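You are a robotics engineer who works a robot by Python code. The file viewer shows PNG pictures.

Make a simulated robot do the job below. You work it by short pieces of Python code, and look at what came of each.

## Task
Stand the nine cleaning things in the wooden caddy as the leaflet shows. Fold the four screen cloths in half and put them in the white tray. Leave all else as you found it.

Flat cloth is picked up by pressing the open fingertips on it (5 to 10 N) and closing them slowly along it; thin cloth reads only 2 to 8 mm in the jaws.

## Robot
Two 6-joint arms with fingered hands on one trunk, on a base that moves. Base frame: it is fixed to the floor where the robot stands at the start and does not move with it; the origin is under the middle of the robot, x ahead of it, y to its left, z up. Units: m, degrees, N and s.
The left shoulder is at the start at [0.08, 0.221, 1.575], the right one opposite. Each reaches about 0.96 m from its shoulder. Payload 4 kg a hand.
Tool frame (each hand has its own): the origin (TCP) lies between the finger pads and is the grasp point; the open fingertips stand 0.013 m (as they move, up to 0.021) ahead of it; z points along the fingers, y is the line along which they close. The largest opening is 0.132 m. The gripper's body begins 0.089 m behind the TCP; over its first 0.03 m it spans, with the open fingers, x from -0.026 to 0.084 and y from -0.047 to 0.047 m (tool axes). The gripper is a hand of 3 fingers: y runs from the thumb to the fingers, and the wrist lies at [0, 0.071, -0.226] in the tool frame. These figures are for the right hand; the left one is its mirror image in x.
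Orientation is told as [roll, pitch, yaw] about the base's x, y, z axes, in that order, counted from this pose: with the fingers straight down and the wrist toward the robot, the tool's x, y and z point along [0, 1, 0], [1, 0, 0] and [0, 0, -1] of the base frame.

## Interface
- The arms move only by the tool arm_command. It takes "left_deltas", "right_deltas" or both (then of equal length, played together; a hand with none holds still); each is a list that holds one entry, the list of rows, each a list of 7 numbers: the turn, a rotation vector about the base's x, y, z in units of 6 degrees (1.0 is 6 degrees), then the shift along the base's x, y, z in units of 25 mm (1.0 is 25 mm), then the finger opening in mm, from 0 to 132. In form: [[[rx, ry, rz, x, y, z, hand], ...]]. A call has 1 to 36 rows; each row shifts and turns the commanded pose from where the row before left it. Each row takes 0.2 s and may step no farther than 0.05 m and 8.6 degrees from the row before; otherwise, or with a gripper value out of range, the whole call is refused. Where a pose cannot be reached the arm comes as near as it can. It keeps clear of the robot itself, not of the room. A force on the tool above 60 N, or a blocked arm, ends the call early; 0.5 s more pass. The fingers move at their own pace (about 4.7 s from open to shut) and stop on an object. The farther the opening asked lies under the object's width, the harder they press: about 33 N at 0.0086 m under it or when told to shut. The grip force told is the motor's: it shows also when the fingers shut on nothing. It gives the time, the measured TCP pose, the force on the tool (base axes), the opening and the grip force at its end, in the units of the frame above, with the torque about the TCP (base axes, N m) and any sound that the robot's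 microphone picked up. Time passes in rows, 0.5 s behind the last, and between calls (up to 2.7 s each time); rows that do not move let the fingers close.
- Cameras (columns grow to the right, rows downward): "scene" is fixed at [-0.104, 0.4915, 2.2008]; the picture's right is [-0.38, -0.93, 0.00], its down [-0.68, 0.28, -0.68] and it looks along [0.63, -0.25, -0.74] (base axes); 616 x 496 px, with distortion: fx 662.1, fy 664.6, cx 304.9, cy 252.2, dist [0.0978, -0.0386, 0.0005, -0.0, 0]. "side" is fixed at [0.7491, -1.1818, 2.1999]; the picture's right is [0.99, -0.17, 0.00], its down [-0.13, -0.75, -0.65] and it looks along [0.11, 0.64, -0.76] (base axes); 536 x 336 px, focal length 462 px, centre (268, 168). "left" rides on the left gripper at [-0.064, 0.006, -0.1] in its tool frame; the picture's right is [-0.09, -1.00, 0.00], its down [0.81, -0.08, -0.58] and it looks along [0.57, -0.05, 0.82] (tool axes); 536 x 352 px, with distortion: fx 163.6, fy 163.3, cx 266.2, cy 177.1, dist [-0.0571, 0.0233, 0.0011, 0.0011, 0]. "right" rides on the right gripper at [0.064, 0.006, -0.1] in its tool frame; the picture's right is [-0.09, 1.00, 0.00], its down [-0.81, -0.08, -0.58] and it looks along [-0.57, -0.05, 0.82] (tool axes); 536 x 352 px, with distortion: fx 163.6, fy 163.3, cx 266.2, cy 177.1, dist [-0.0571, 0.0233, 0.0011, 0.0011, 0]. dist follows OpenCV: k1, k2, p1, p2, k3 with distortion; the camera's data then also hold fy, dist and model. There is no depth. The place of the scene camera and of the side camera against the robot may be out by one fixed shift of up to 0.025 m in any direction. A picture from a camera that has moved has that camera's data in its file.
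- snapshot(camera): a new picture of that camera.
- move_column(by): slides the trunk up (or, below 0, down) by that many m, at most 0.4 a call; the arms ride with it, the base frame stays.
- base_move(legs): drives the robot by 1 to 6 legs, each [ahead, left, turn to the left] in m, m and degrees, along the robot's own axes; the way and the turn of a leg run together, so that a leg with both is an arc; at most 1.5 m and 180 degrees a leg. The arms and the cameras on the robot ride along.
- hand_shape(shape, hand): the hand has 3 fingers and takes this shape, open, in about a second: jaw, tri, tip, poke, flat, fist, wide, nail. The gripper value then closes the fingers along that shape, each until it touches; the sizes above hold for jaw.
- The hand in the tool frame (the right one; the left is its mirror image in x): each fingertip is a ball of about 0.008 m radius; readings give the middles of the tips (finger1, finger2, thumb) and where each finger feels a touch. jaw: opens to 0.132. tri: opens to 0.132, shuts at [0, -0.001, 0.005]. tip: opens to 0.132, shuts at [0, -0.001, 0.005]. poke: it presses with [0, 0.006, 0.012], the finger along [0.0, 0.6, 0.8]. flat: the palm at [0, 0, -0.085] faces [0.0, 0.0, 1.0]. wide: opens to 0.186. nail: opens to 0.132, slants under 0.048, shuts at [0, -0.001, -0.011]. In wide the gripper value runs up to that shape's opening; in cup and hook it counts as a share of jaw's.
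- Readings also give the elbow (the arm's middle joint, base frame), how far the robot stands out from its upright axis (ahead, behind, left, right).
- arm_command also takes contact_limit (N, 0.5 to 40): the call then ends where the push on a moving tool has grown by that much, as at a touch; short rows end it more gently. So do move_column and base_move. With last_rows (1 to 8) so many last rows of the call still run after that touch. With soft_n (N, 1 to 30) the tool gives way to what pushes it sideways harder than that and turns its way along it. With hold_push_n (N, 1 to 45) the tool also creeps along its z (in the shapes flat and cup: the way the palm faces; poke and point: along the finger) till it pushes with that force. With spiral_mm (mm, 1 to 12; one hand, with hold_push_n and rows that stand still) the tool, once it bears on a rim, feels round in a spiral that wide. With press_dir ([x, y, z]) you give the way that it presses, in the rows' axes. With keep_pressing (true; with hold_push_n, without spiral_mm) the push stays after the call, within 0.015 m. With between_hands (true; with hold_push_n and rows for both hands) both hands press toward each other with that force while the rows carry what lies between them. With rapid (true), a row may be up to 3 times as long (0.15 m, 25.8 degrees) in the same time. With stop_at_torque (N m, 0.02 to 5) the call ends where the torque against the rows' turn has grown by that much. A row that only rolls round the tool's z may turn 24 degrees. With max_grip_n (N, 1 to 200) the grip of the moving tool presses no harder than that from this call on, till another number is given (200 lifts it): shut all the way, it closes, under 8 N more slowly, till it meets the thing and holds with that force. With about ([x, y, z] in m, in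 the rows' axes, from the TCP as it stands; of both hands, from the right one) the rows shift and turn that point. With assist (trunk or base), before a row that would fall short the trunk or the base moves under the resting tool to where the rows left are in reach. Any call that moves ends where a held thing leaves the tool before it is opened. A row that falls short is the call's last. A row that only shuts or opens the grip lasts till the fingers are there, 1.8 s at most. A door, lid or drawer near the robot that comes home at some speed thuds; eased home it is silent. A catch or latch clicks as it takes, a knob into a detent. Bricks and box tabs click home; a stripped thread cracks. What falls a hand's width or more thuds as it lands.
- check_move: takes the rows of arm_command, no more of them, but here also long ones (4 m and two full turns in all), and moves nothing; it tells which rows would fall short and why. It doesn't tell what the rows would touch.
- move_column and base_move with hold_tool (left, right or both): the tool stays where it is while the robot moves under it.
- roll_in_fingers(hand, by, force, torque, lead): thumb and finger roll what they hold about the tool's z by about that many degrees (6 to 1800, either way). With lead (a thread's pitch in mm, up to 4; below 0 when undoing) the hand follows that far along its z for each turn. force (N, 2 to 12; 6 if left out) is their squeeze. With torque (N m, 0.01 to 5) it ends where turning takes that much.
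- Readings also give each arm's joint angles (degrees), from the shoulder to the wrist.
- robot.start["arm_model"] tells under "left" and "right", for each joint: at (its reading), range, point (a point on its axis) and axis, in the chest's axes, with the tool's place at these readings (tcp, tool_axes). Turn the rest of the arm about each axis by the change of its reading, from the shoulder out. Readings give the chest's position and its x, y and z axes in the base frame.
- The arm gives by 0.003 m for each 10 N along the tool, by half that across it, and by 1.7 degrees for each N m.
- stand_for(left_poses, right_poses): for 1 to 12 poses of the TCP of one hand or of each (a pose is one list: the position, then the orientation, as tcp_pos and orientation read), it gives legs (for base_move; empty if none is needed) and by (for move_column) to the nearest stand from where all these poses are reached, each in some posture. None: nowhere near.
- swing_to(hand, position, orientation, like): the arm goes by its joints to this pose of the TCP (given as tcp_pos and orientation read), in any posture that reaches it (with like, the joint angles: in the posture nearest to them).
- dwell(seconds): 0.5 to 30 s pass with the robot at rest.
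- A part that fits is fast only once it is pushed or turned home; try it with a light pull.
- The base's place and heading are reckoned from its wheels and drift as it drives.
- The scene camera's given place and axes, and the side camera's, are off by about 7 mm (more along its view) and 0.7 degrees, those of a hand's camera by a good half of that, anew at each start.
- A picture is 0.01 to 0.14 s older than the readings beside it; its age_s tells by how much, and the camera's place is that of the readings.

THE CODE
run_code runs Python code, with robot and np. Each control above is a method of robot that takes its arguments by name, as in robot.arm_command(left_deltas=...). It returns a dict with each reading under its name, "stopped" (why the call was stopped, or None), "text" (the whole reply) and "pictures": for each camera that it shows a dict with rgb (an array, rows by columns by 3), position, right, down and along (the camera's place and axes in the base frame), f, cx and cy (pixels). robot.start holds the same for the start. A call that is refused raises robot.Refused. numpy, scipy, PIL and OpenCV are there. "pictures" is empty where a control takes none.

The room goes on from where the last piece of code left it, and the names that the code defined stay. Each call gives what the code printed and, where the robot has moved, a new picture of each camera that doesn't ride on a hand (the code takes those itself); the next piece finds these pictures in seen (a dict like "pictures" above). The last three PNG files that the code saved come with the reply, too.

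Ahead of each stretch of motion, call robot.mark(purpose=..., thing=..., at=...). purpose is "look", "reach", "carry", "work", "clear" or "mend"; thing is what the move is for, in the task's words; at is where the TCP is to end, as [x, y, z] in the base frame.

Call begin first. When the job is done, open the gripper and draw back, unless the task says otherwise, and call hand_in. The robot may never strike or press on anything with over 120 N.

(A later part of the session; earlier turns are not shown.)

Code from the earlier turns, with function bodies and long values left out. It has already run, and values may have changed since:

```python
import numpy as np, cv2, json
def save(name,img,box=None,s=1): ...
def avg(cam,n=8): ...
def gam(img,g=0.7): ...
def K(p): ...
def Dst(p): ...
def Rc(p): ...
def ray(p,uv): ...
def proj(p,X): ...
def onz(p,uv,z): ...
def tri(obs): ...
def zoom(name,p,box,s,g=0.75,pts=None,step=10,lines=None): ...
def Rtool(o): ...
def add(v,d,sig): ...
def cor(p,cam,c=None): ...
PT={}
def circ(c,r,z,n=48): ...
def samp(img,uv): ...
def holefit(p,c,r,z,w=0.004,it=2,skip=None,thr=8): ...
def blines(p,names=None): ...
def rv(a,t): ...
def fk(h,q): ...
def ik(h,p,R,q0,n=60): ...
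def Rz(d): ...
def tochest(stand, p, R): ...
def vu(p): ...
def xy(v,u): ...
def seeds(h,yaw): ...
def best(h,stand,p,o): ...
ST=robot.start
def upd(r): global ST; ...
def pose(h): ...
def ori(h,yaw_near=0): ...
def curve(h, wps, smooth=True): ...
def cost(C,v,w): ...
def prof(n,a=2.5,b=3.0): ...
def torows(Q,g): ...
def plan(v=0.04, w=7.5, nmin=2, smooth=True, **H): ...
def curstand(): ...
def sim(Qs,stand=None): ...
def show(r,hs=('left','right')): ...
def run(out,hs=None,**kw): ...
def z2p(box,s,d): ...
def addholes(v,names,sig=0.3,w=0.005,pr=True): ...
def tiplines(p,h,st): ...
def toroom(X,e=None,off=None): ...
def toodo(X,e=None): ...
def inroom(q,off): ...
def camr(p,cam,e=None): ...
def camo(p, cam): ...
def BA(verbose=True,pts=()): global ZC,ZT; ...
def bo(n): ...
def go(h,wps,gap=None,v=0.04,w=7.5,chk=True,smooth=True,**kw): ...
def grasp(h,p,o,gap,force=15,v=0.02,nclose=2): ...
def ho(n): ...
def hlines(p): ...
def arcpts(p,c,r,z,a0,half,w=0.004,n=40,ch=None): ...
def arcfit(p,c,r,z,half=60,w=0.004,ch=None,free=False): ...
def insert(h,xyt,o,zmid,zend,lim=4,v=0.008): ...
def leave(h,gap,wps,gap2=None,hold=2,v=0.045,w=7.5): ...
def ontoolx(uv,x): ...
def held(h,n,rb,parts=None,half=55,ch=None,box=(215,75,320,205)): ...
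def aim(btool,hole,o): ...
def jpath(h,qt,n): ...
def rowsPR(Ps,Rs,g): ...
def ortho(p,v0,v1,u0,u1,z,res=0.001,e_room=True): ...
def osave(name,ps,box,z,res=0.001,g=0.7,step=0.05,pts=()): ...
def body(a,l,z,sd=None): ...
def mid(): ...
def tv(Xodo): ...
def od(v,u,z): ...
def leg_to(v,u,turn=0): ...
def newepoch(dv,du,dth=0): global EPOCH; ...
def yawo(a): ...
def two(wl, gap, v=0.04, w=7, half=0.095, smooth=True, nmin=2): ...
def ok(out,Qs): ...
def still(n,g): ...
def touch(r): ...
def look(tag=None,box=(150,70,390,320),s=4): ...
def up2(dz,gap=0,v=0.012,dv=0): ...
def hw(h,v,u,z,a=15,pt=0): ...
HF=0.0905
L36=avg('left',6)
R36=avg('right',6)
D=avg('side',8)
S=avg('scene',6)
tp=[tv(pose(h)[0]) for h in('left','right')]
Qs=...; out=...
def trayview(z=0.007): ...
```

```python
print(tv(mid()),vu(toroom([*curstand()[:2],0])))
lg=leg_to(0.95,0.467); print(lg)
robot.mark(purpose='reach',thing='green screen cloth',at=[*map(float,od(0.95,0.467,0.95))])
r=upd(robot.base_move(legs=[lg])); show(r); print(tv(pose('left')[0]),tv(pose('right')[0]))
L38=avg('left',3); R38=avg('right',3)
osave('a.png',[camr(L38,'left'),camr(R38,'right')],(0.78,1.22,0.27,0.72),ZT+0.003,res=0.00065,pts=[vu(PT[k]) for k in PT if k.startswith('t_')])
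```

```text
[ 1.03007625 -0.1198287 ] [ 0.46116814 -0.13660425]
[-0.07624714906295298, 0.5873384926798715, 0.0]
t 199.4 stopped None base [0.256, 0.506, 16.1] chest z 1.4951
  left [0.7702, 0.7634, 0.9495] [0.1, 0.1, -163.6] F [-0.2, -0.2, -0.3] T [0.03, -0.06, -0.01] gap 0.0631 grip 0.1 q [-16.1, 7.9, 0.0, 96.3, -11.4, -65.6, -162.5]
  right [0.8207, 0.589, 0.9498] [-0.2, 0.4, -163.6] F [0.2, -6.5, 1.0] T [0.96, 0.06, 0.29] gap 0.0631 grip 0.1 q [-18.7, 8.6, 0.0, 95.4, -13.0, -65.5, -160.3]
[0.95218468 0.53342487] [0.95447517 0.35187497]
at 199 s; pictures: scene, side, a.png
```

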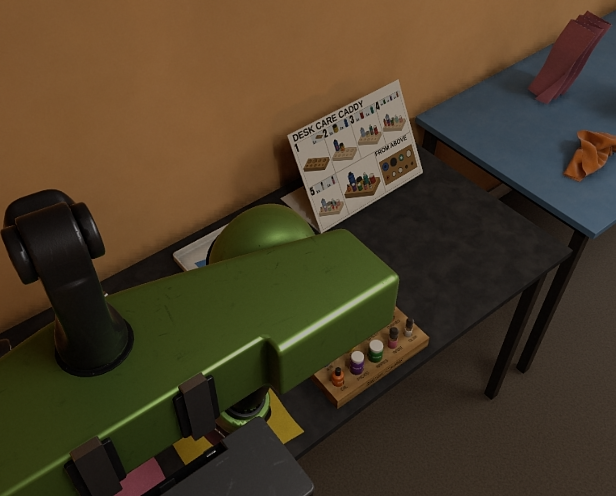

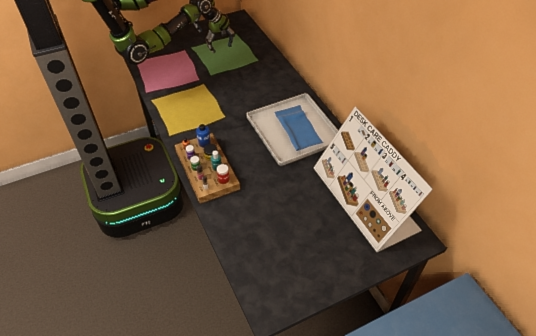

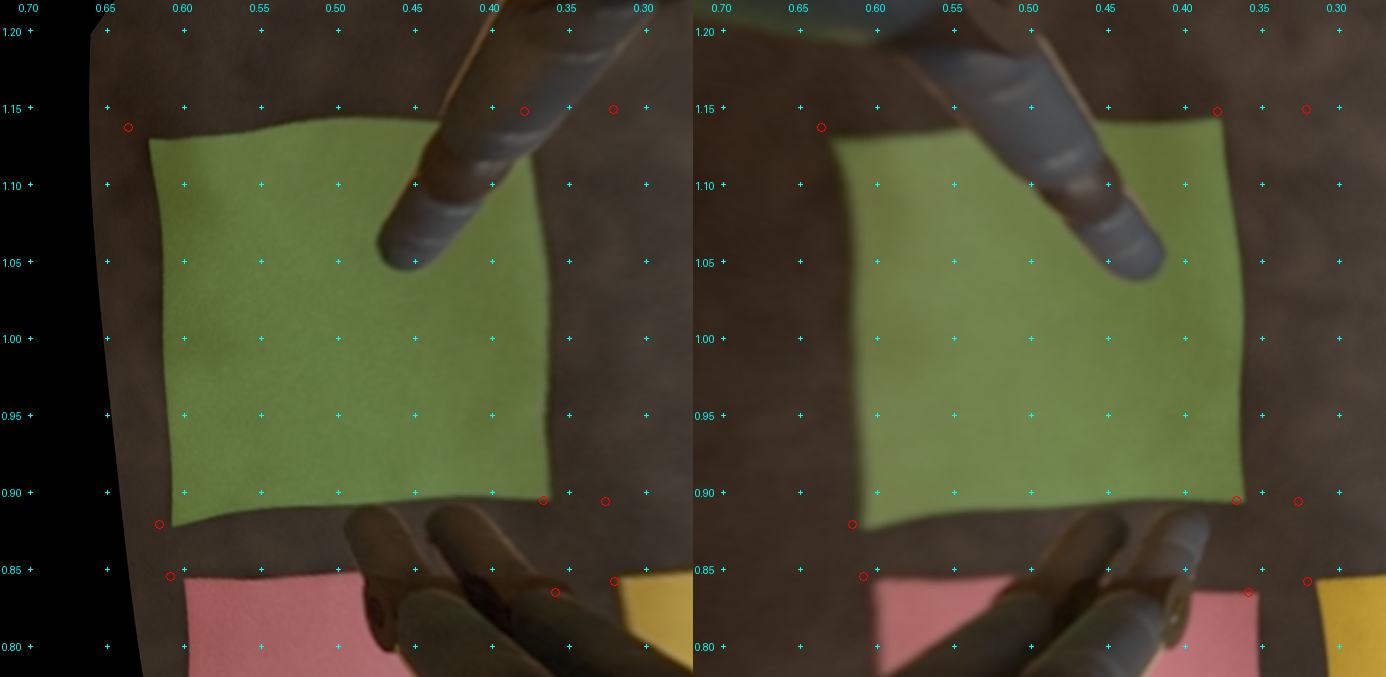

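```python
newepoch(0.002,0.006)
def pinch(v,u,a,name,op=64,push=7,half=0.095,zmid=0.87):
    out,Qs=two([(v,u,zmid,a,-1),(v,u,0.8165,a,-1)],op,v=0.028,half=half); sim(Qs); ok(out,Qs)
    robot.mark(purpose='reach',thing=name,at=[*map(float,od(v,u,0.815))])
    run(out)
    robot.mark(purpose='work',thing=name,at=[*map(float,od(v,u,0.814))])
    rows=still(5,op)+still(3,0)
    r=run({'left_deltas':[rows],'right_deltas':[rows]},hold_push_n=push); touch(r); return r
r=pinch(1.0155,0.494,18.3,'green screen cloth')
L39,R39=look()
osave('c.png',[camr(L39,'left'),camr(R39,'right')],(0.85,1.20,0.32,0.67),ZT+0.003,res=0.0005,pts=[vu(PT[k]) for k in PT if k.startswith('t_g')]+[tv(pose(h)[0]) for h in('left','right')])
```

```text
left rows 9 min margin 6 at 5 max err 0.0001 elbow z 1.13 q end [  -9.   18.   59.  -11.  -40. -163.]
right rows 9 min margin 12 at 0 max err 0.0001 elbow z 1.13 q end [ -20.   26.   47.  -18.  -37. -151.]
t 201.7 stopped None base [0.256, 0.5061, 16.1] chest z 1.4951
  left [0.8101, 0.8275, 0.8166] [0.0, -1.0, -161.4] F [-0.3, 0.1, 0.3] T [-0.02, -0.04, -0.01] gap 0.0631 grip 0.1 q [-8.9, 17.8, 0.0, 60.8, -11.0, -40.5, -162.7]
  right [0.871, 0.6476, 0.8172] [0.2, -1.0, -161.3] F [0.1, -6.9, 1.4] T [1.03, 0.04, 0.27] gap 0.0631 grip 0.0 q [-20.4, 25.1, 0.0, 49.8, -18.4, -38.5, -151.5]
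t 207.5 stopped None base [0.256, 0.5061, 16.1] chest z 1.4952
  left [0.8104, 0.8266, 0.814] [0.1, -0.9, -161.4] F [-2.7, -1.8, 7.6] T [-0.01, -0.07, -0.06] gap 0.0089 grip 25.6 q [-8.9, 18.5, 0.0, 59.1, -11.1, -39.5, -162.5]
  right [0.8706, 0.648, 0.8128] [0.1, -0.8, -161.2] F [-2.1, -6.1, 8.6] T [1.01, -0.04, 0.28] gap 0.0079 grip 24.7 q [-20.4, 25.9, 0.0, 47.3, -18.9, -36.9, -150.9]
{'left_mean force': [-1.49, 0.01, 6.58], 'left_fingertips': [[-0.0125, 0.0004, 0.0024], [0.013, -0.0001, 0.0023], [-0.0003, -0.0112, 0.0007]], 'right_mean force': [-1.01, -6.92, 6.09], 'right_fingertips': [[0.0121, 0.0024, 0.0007], [-0.0117, -0.0019, 0.0022], [-0.0001, -0.0133, 0.0009]]}
at 208 s; pictures: scene, side, a.png, b.png, c.png
```

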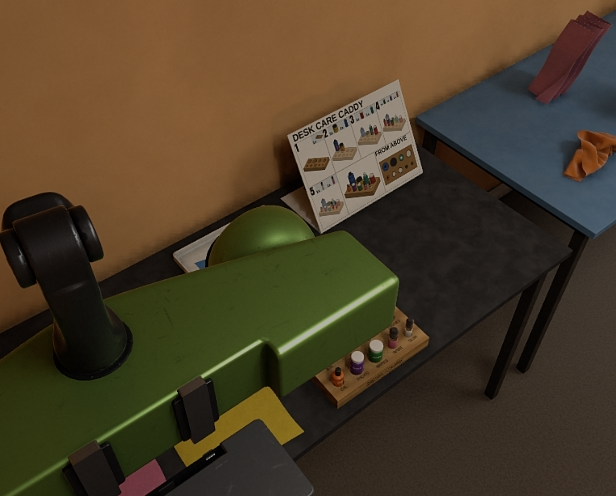

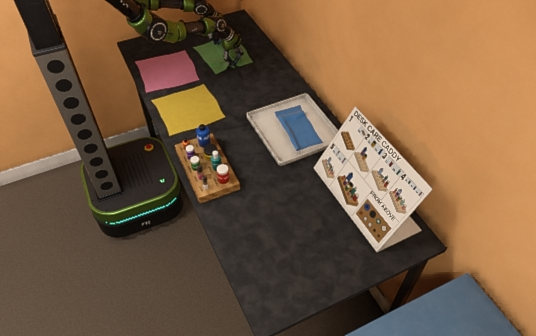

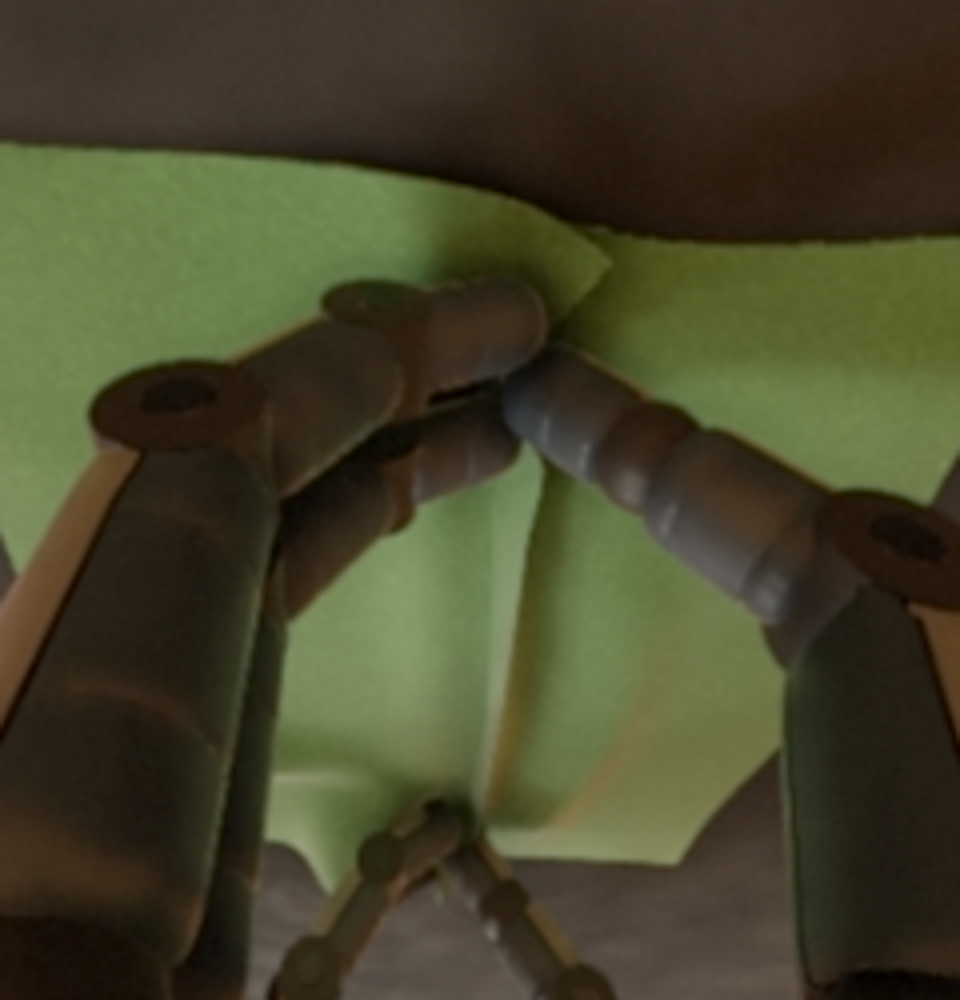

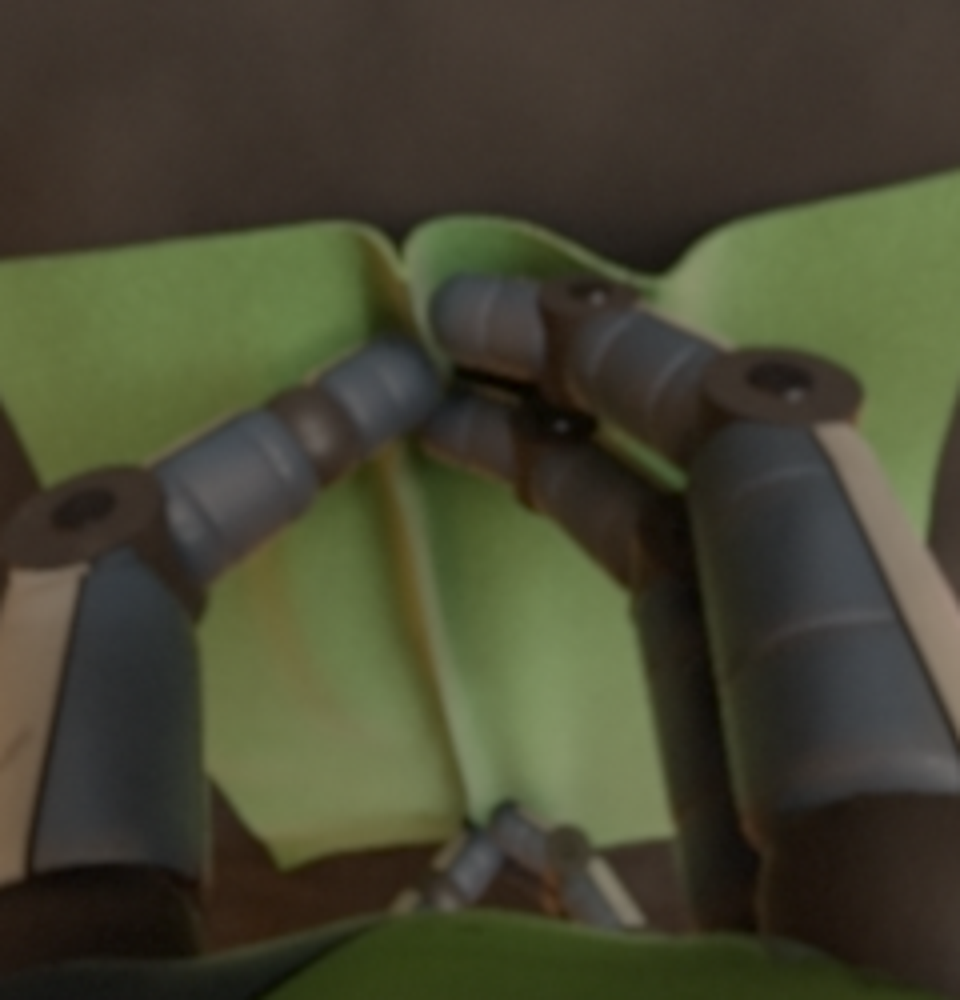

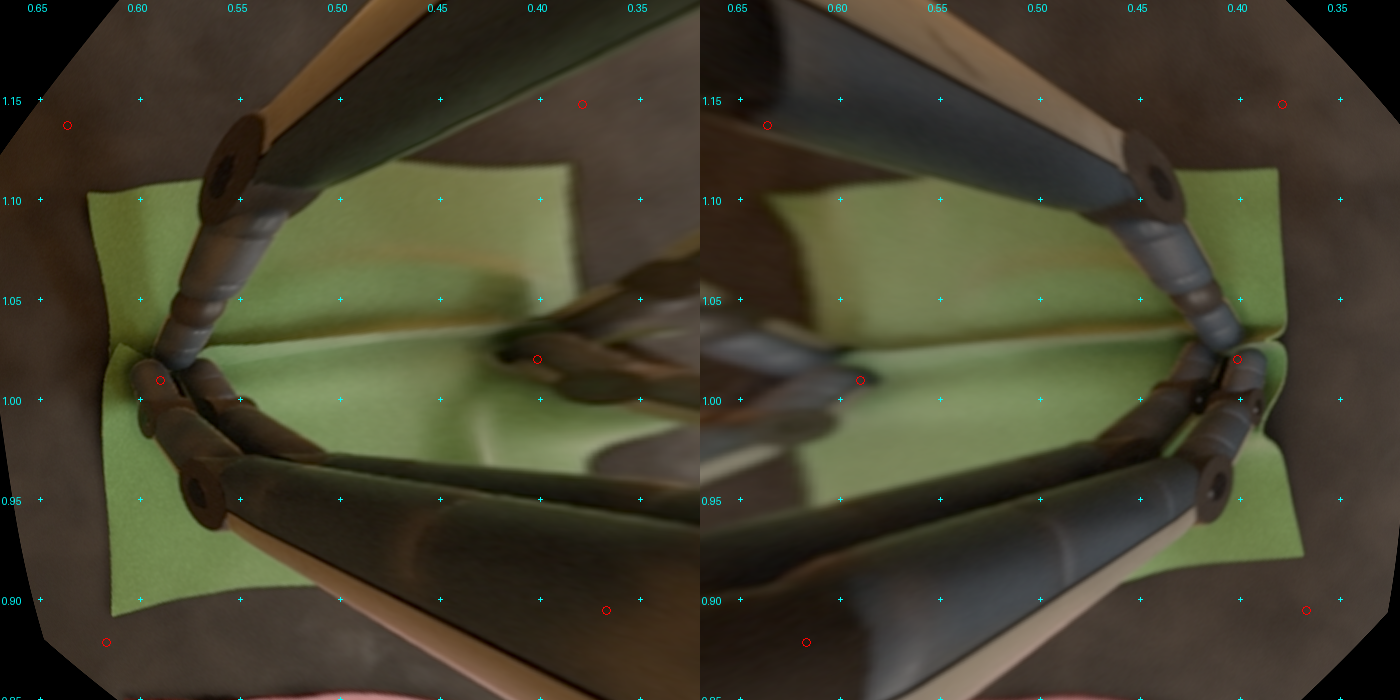

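```python
robot.mark(purpose='mend',thing='green screen cloth',at=[*map(float,od(1.005,0.494,0.815))])
out,Qs=two([(1.0155,0.494,0.822,18.3,-0.5),(1.008,0.494,0.838,18.3,0)],36,v=0.006,nmin=6)
r=run(out)
L40,R40=look()
tips=[tv(pose(h)[0]+pose(h)[1]@np.array(t_)) for h in('left','right') for t_ in ST[h+'_fingertips']]
osave('c.png',[camr(L40,'left'),camr(R40,'right')],(0.85,1.20,0.32,0.67),ZT+0.003,res=0.0005,pts=tips)
```

```text
t 209.3 stopped None base [0.2559, 0.5061, 16.1] chest z 1.4951
  left [0.8033, 0.8245, 0.8336] [0.0, -0.4, -161.4] F [0.0, -0.3, -0.8] T [0.05, -0.02, 0.0] gap 0.0374 grip 0.0 q [-9.2, 15.3, 0.0, 67.2, -10.8, -43.8, -163.2]
  right [0.8652, 0.6431, 0.8344] [0.1, -0.2, -161.2] F [-0.1, -6.5, 0.9] T [0.98, 0.01, 0.27] gap 0.0365 grip 0.0 q [-20.4, 21.7, 0.0, 57.9, -17.0, -42.3, -153.5]
at 209 s; pictures: scene, side, a.png, b.png, c.png
```

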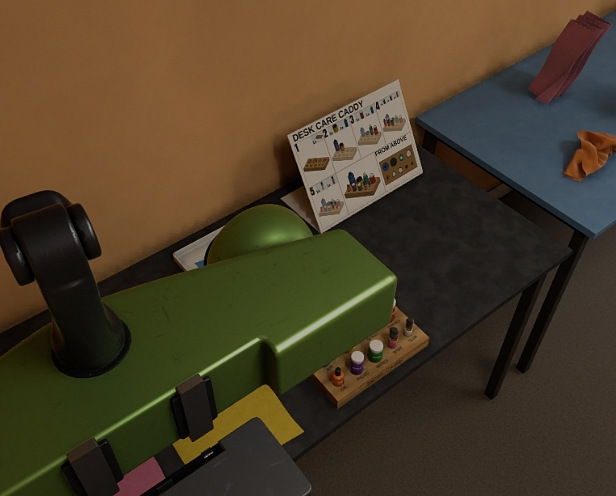

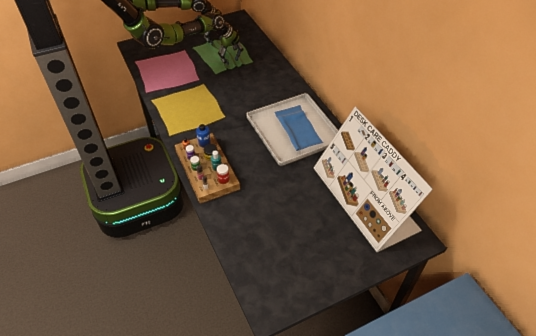

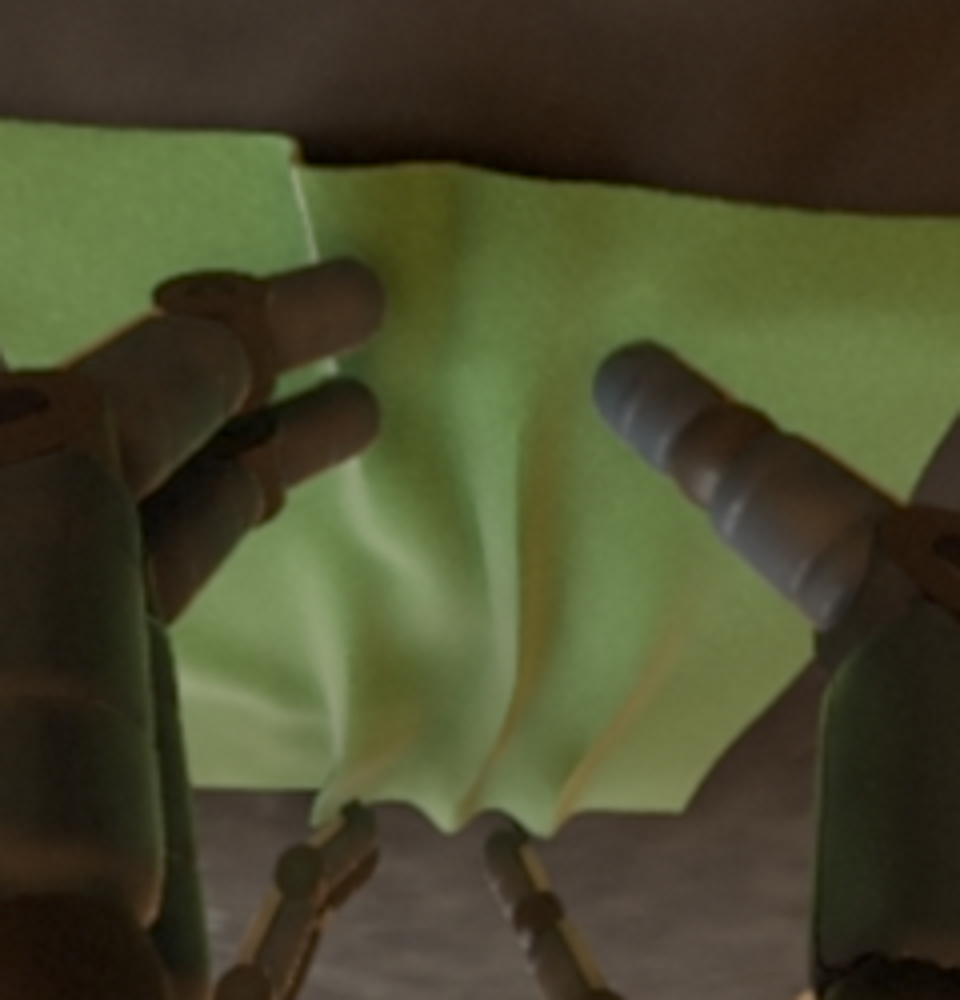

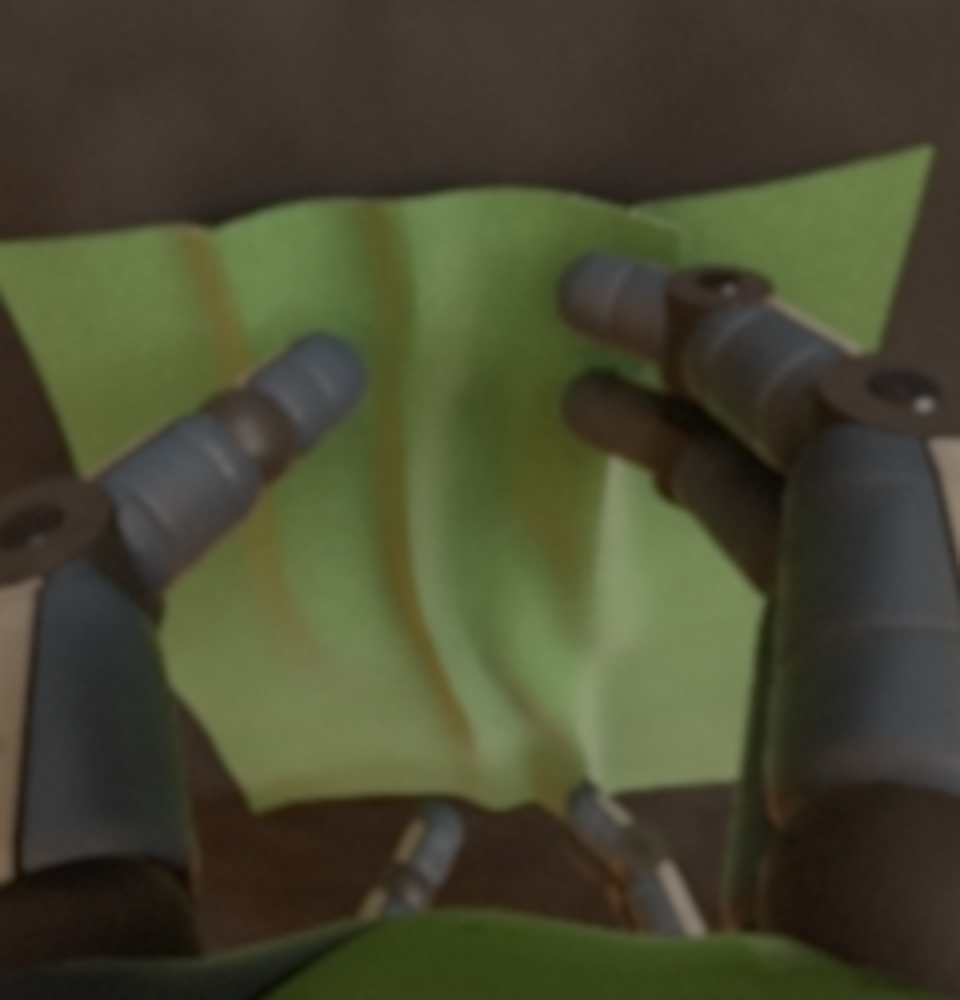

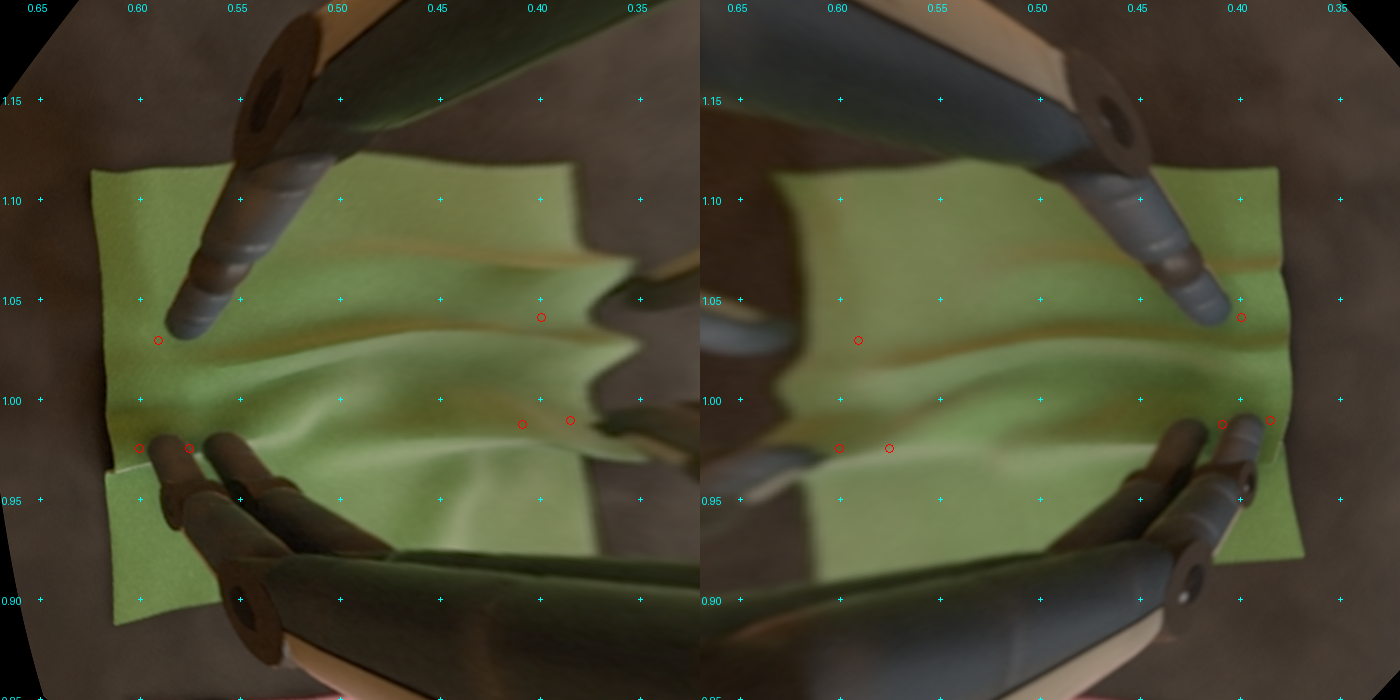

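```python
out,Qs=plan(v=0.006,nmin=6,left=([hw('left',0.998,0.588,0.828,18.3,0),hw('left',0.998,0.588,0.8165,18.3,0)],44),right=([hw('right',1.0155,0.402,0.828,18.3,0),hw('right',1.0155,0.402,0.8165,18.3,0)],45))
ok(out,Qs); r=run(out)
r=run({'left_deltas':[still(5,44)+still(3,0)],'right_deltas':[still(5,45)+still(3,0)]},hold_push_n=7); touch(r)
L41,R41=look()
tips=[tv(pose(h)[0]+pose(h)[1]@np.array(t_)) for h in('left','right') for t_ in ST[h+'_fingertips']]; print(np.round(tips,3))
osave('c.png',[camr(L41,'left'),camr(R41,'right')],(0.85,1.20,0.32,0.67),ZT+0.003,res=0.0005,pts=tips)
```

```text
t 211.1 stopped None base [0.256, 0.5061, 16.1] chest z 1.4951
  left [0.7991, 0.8218, 0.8169] [-0.1, 0.3, -161.4] F [0.1, 0.3, -0.1] T [-0.04, 0.01, -0.01] gap 0.0444 grip 0.1 q [-9.5, 14.9, 0.0, 64.8, -12.1, -40.5, -161.6]
  right [0.8655, 0.6478, 0.8172] [-0.3, 0.0, -161.3] F [0.2, -6.2, 3.1] T [0.97, 0.05, 0.27] gap 0.0449 grip 0.1 q [-20.7, 23.3, 0.0, 52.3, -18.4, -38.3, -151.2]
t 216.0 stopped None base [0.256, 0.5061, 16.1] chest z 1.4951
  left [0.7999, 0.8217, 0.8129] [-0.2, 0.2, -161.4] F [-1.0, 0.0, 6.0] T [-0.01, 0.16, 0.01] gap 0.0106 grip 24.1 q [-9.5, 15.6, 0.0, 62.9, -12.4, -39.6, -161.2]
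  right [0.8659, 0.6478, 0.8131] [-0.4, 0.1, -161.2] F [-0.8, -7.5, 7.7] T [0.96, 0.04, 0.28] gap 0.0079 grip 24.8 q [-20.6, 24.0, 0.0, 50.3, -18.8, -37.0, -150.6]
{'left_mean force': [-1.72, -0.33, 6.25], 'left_fingertips': [[-0.0124, 0.0165, 0.0028], [0.012, 0.0148, 0.0025], [-0.0003, 0.0032, -0.0026]], 'right_mean force': [-0.73, -7.0, 5.83], 'right_fingertips': [[0.0121, 0.0118, 0.002], [-0.0124, 0.0062, 0.0043], [0.0001, -0.0044, 0.001]]}
[[0.981 0.599]
 [0.984 0.575]
 [0.995 0.588]
 [1.005 0.39 ]
 [1.009 0.415]
 [1.02  0.403]]
at 216 s; pictures: scene, side, a.png, b.png, c.png
```

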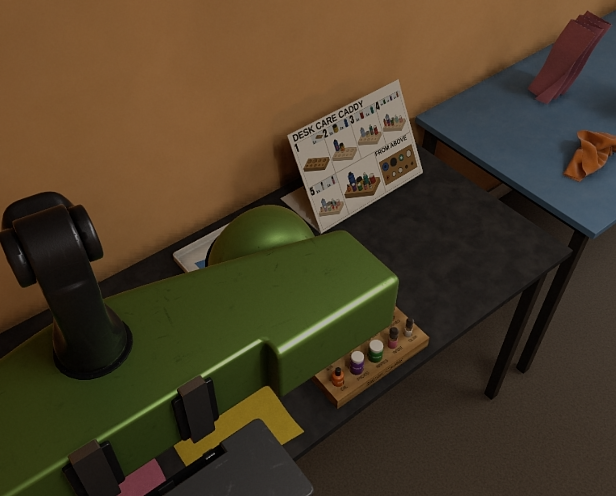

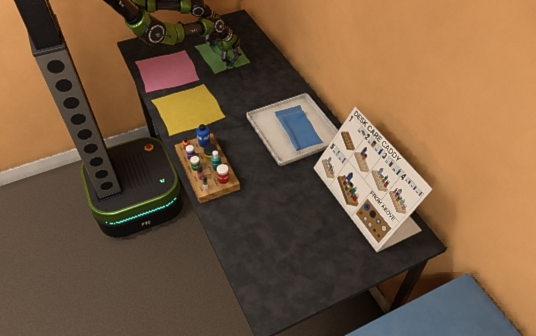

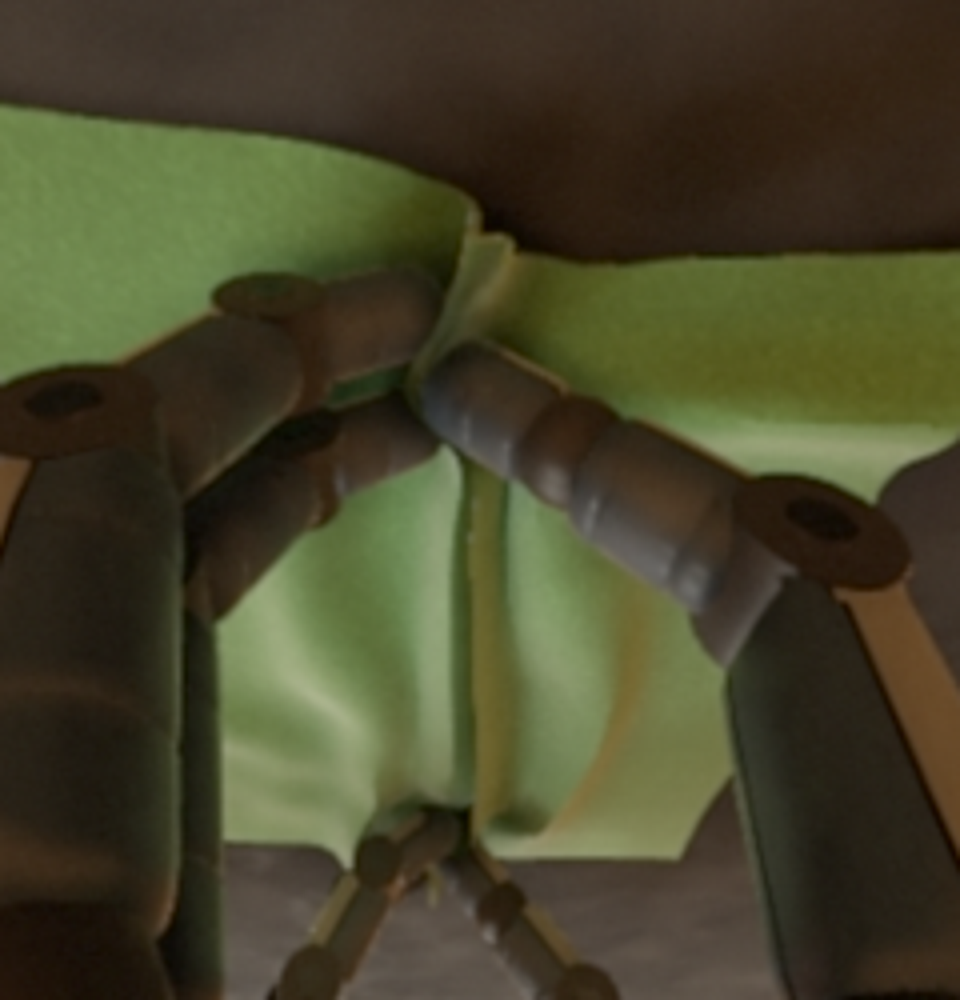

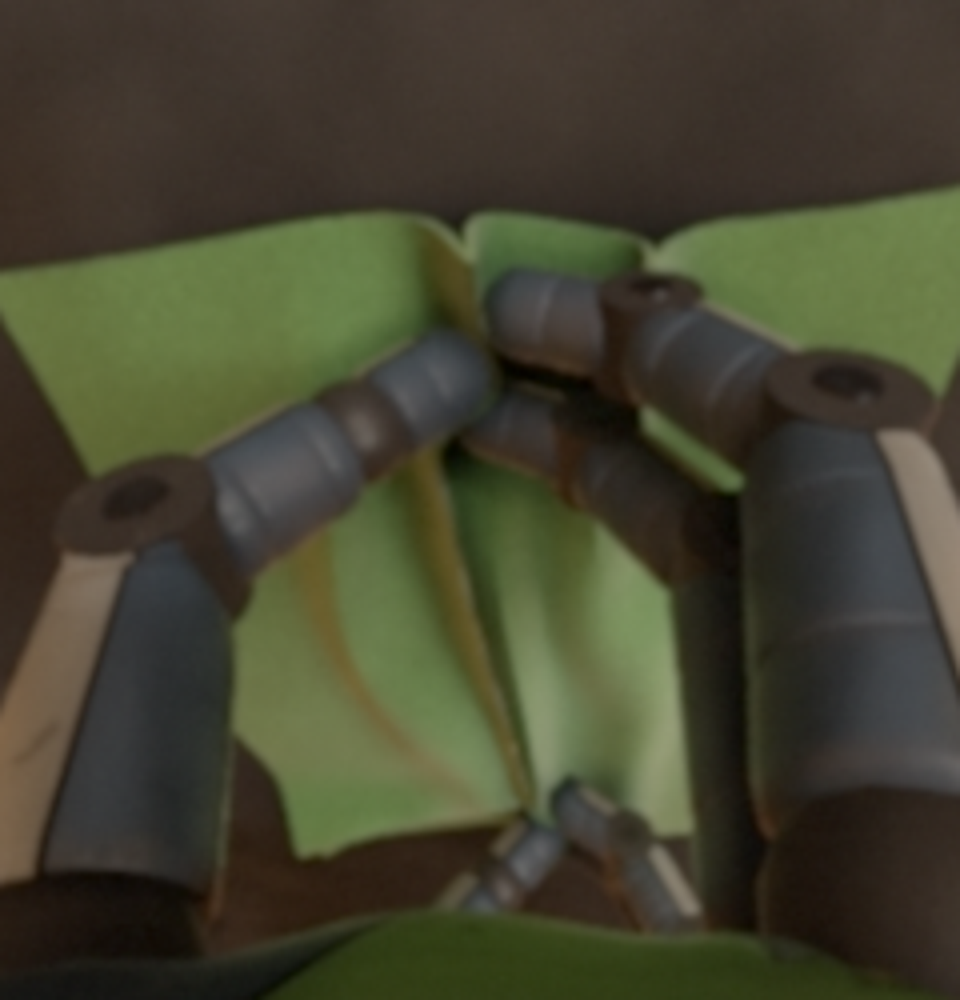

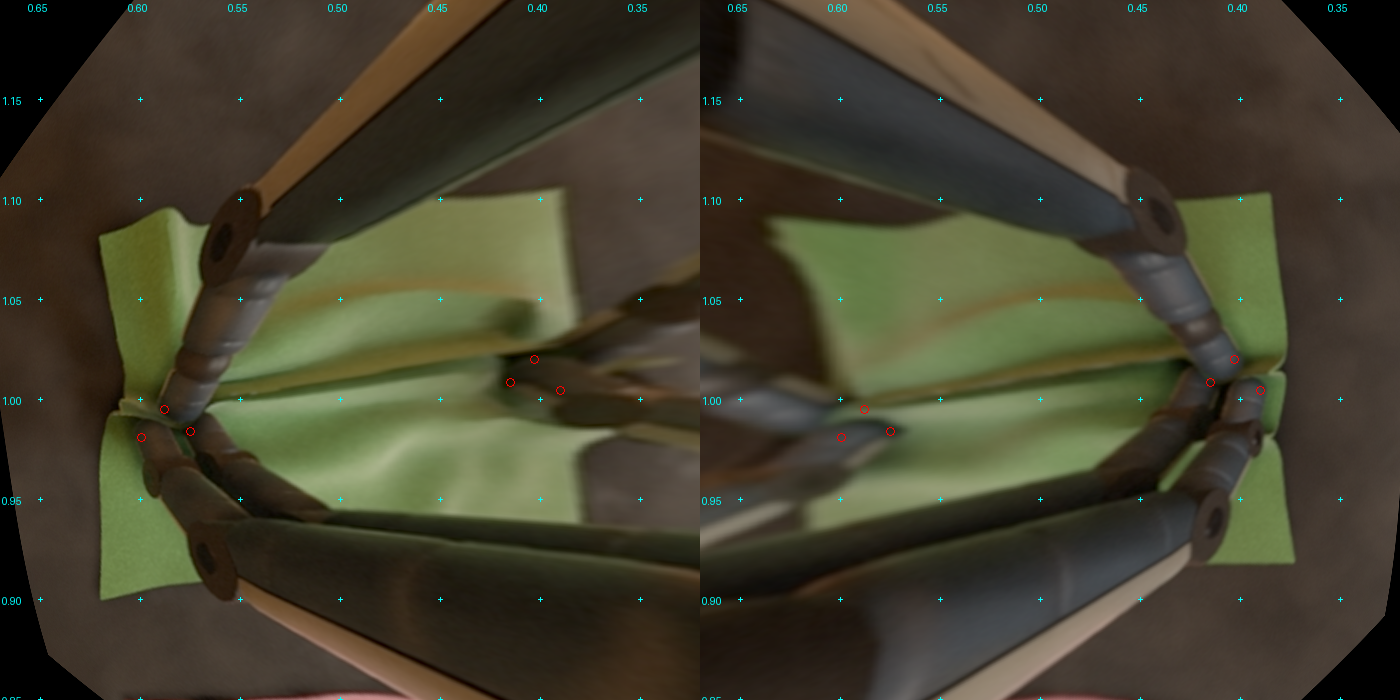

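```python
robot.mark(purpose='carry',thing='green screen cloth',at=[*map(float,od(0.97,0.47,0.965))])
out,Qs=plan(v=0.016,left=([hw('left',0.999,0.587,0.86,18,0),hw('left',0.992,0.575,0.93,16.5,2),hw('left',0.982,0.555,0.965,16,3)],0),right=([hw('right',1.011,0.402,0.86,18,0),hw('right',0.99,0.39,0.93,16.5,2),hw('right',0.977,0.371,0.965,16,3)],0))
sim(Qs); ok(out,Qs); r=run(out); touch(r)
L42,R42=look(box=(150,50,390,300),s=4)
D=avg('side',6); zoom('c.png',D,(170,0,270,90),10,step=10)
```

```text
left rows 13 min margin 5 at 9 max err 0.0001 elbow z 1.13 q end [ -13.   10.   95.  -10.  -63. -165.]
right rows 13 min margin 13 at 13 max err 0.0001 elbow z 1.14 q end [ -20.   11.   93.  -15.  -64. -159.]
t 218.9 stopped None base [0.256, 0.5061, 16.1] chest z 1.4951
  left [0.7926, 0.7862, 0.9618] [0.4, 2.9, -162.9] F [0.1, -0.2, -0.5] T [-0.07, -0.02, -0.02] gap 0.0082 grip 24.6 q [-13.8, 10.0, 0.0, 95.1, -10.9, -63.4, -164.0]
  right [0.8371, 0.6066, 0.9621] [0.5, 2.8, -163.6] F [-0.3, -6.0, 0.6] T [0.97, -0.01, 0.32] gap 0.0062 grip 25.2 q [-19.9, 11.1, 0.0, 93.7, -15.1, -64.4, -159.1]
{'left_fingertips': [[-0.0118, 0.0152, 0.0048], [0.0115, 0.014, 0.0039], [0.0005, 0.0024, -0.0011]], 'right_fingertips': [[0.0123, 0.0123, 0.0008], [-0.0121, 0.0048, 0.0051], [0.0001, -0.0044, 0.001]]}
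at 221 s; pictures: scene, side, a.png, b.png, c.png
```

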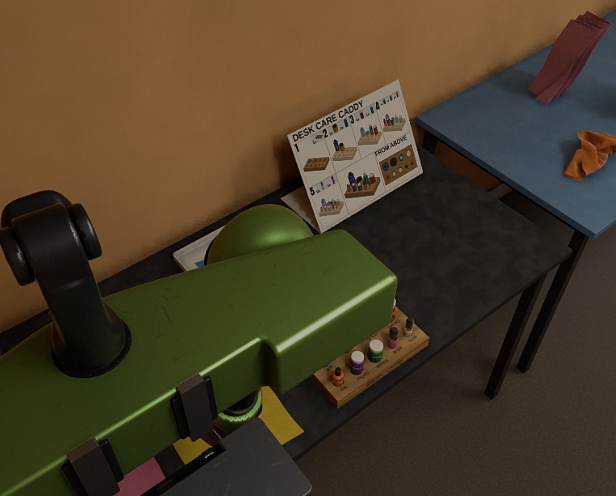

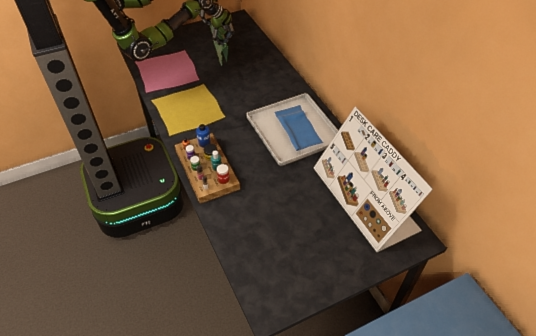

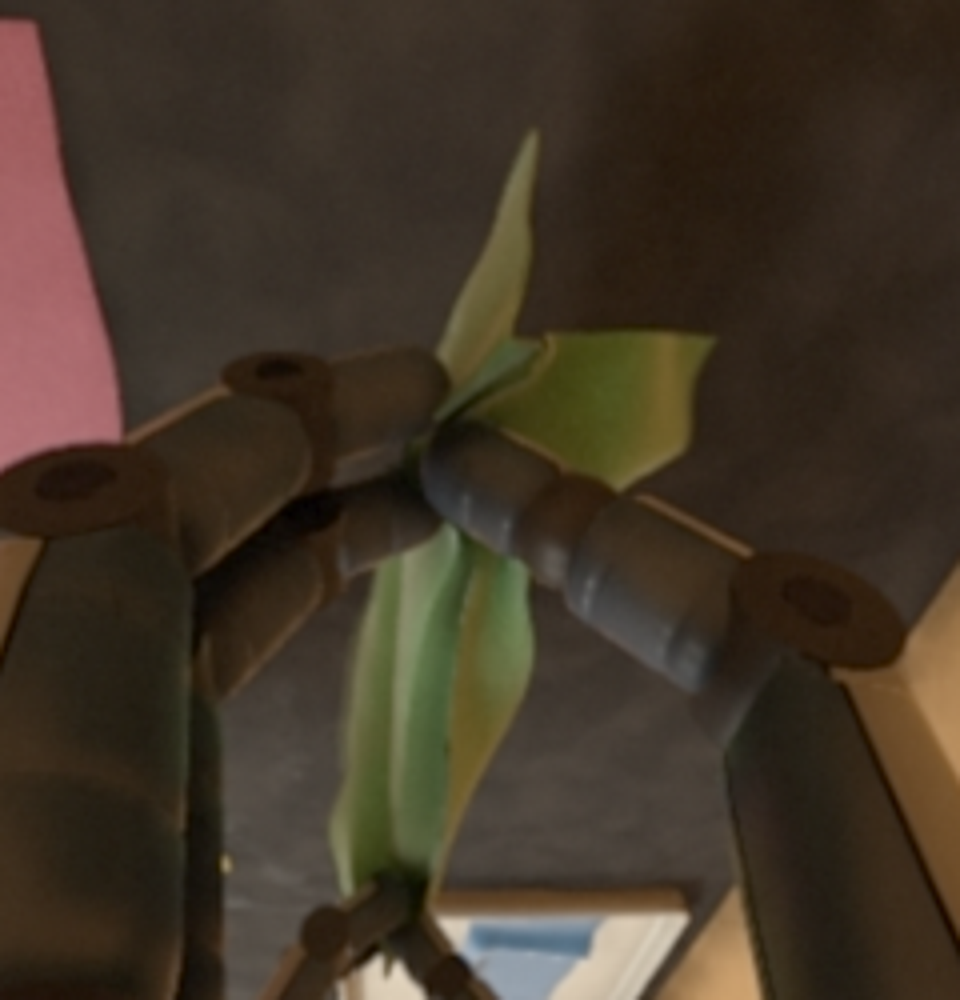

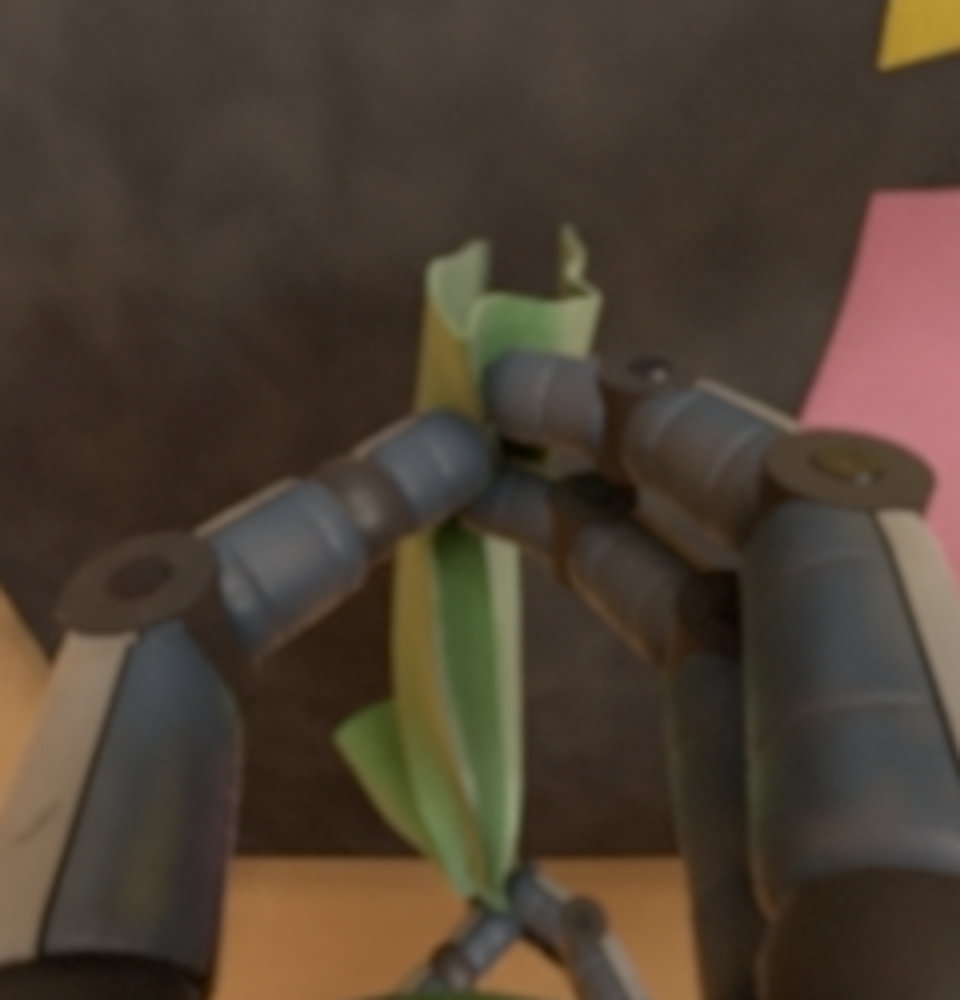

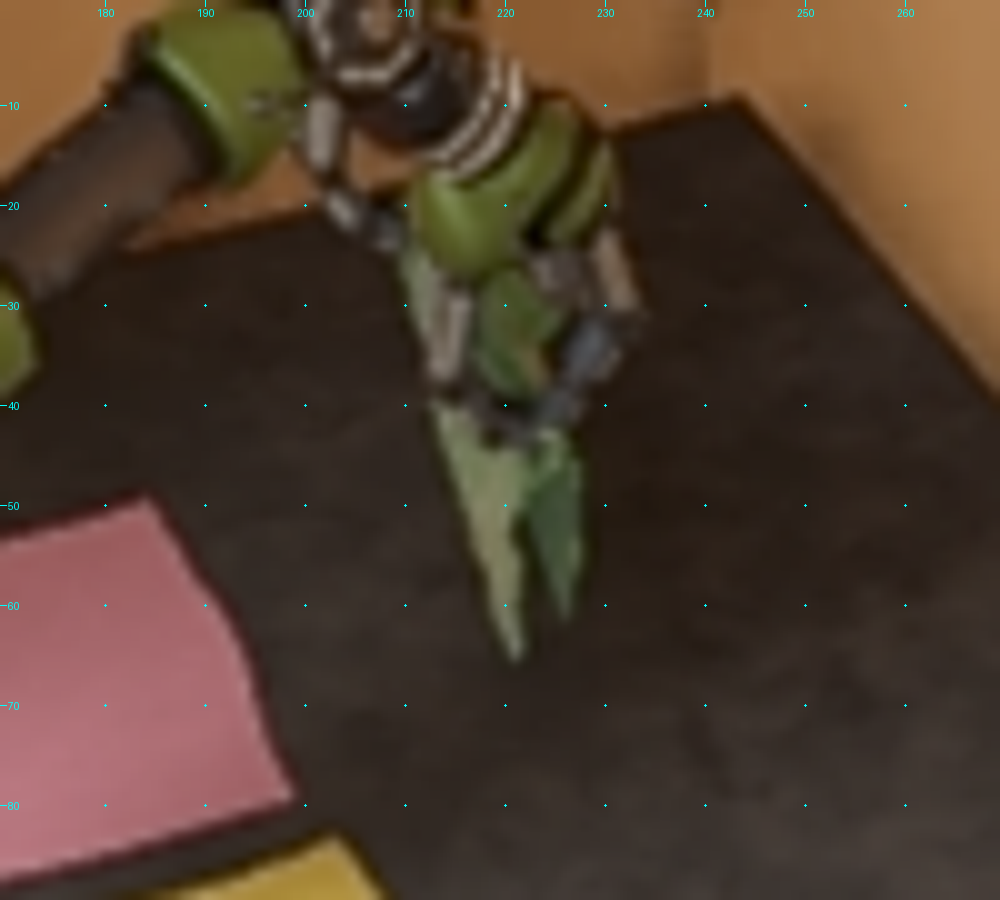

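```python
print(tv(mid()),vu(toroom([*curstand()[:2],0])))
lg=leg_to(1.06,-0.113); print(lg)
robot.mark(purpose='carry',thing='green screen cloth',at=[*map(float,od(1.06,-0.113,0.963))])
r=upd(robot.base_move(legs=[lg])); show(r); print(tv(pose('left')[0]),tv(pose('right')[0]),vu(toroom([*curstand()[:2],0])))
L43=avg('left',3); R43=avg('right',3); D=avg('side',4)
TR=[(0.934,0.033),(1.234,0.041),(1.243,-0.276),(0.944,-0.284)]
osave('a.png',[camr(L43,'left'),camr(R43,'right')],(0.86,1.30,-0.36,0.10),ZT+0.025,res=0.0007,pts=TR)
zoom('c.png',D,(220,50,360,180),7,step=0)
```

```text
[0.97940418 0.46296181] [0.3900681  0.42817105]
[0.07381812810489666, -0.5768696328959554, 0.0]
t 224.4 stopped None base [0.4818, -0.0075, 17.0] chest z 1.4951
  left [1.0128, 0.2782, 0.9622] [0.1, 3.2, -162.5] F [-0.1, -0.8, -0.1] T [0.08, -0.03, 0.01] gap 0.0082 grip 25.4 q [-13.9, 9.8, 0.0, 95.3, -10.9, -63.2, -164.4]
  right [1.0597, 0.0999, 0.9627] [0.3, 3.1, -162.7] F [0.2, -7.1, 0.9] T [1.09, 0.05, 0.31] gap 0.0062 grip 25.1 q [-19.8, 10.8, 0.0, 94.1, -14.9, -64.2, -159.0]
[1.05898205 0.00717369] [ 1.05676484 -0.1771781 ] [ 0.47111635 -0.12698819]
at 226 s; pictures: scene, side, a.png, c.png
```

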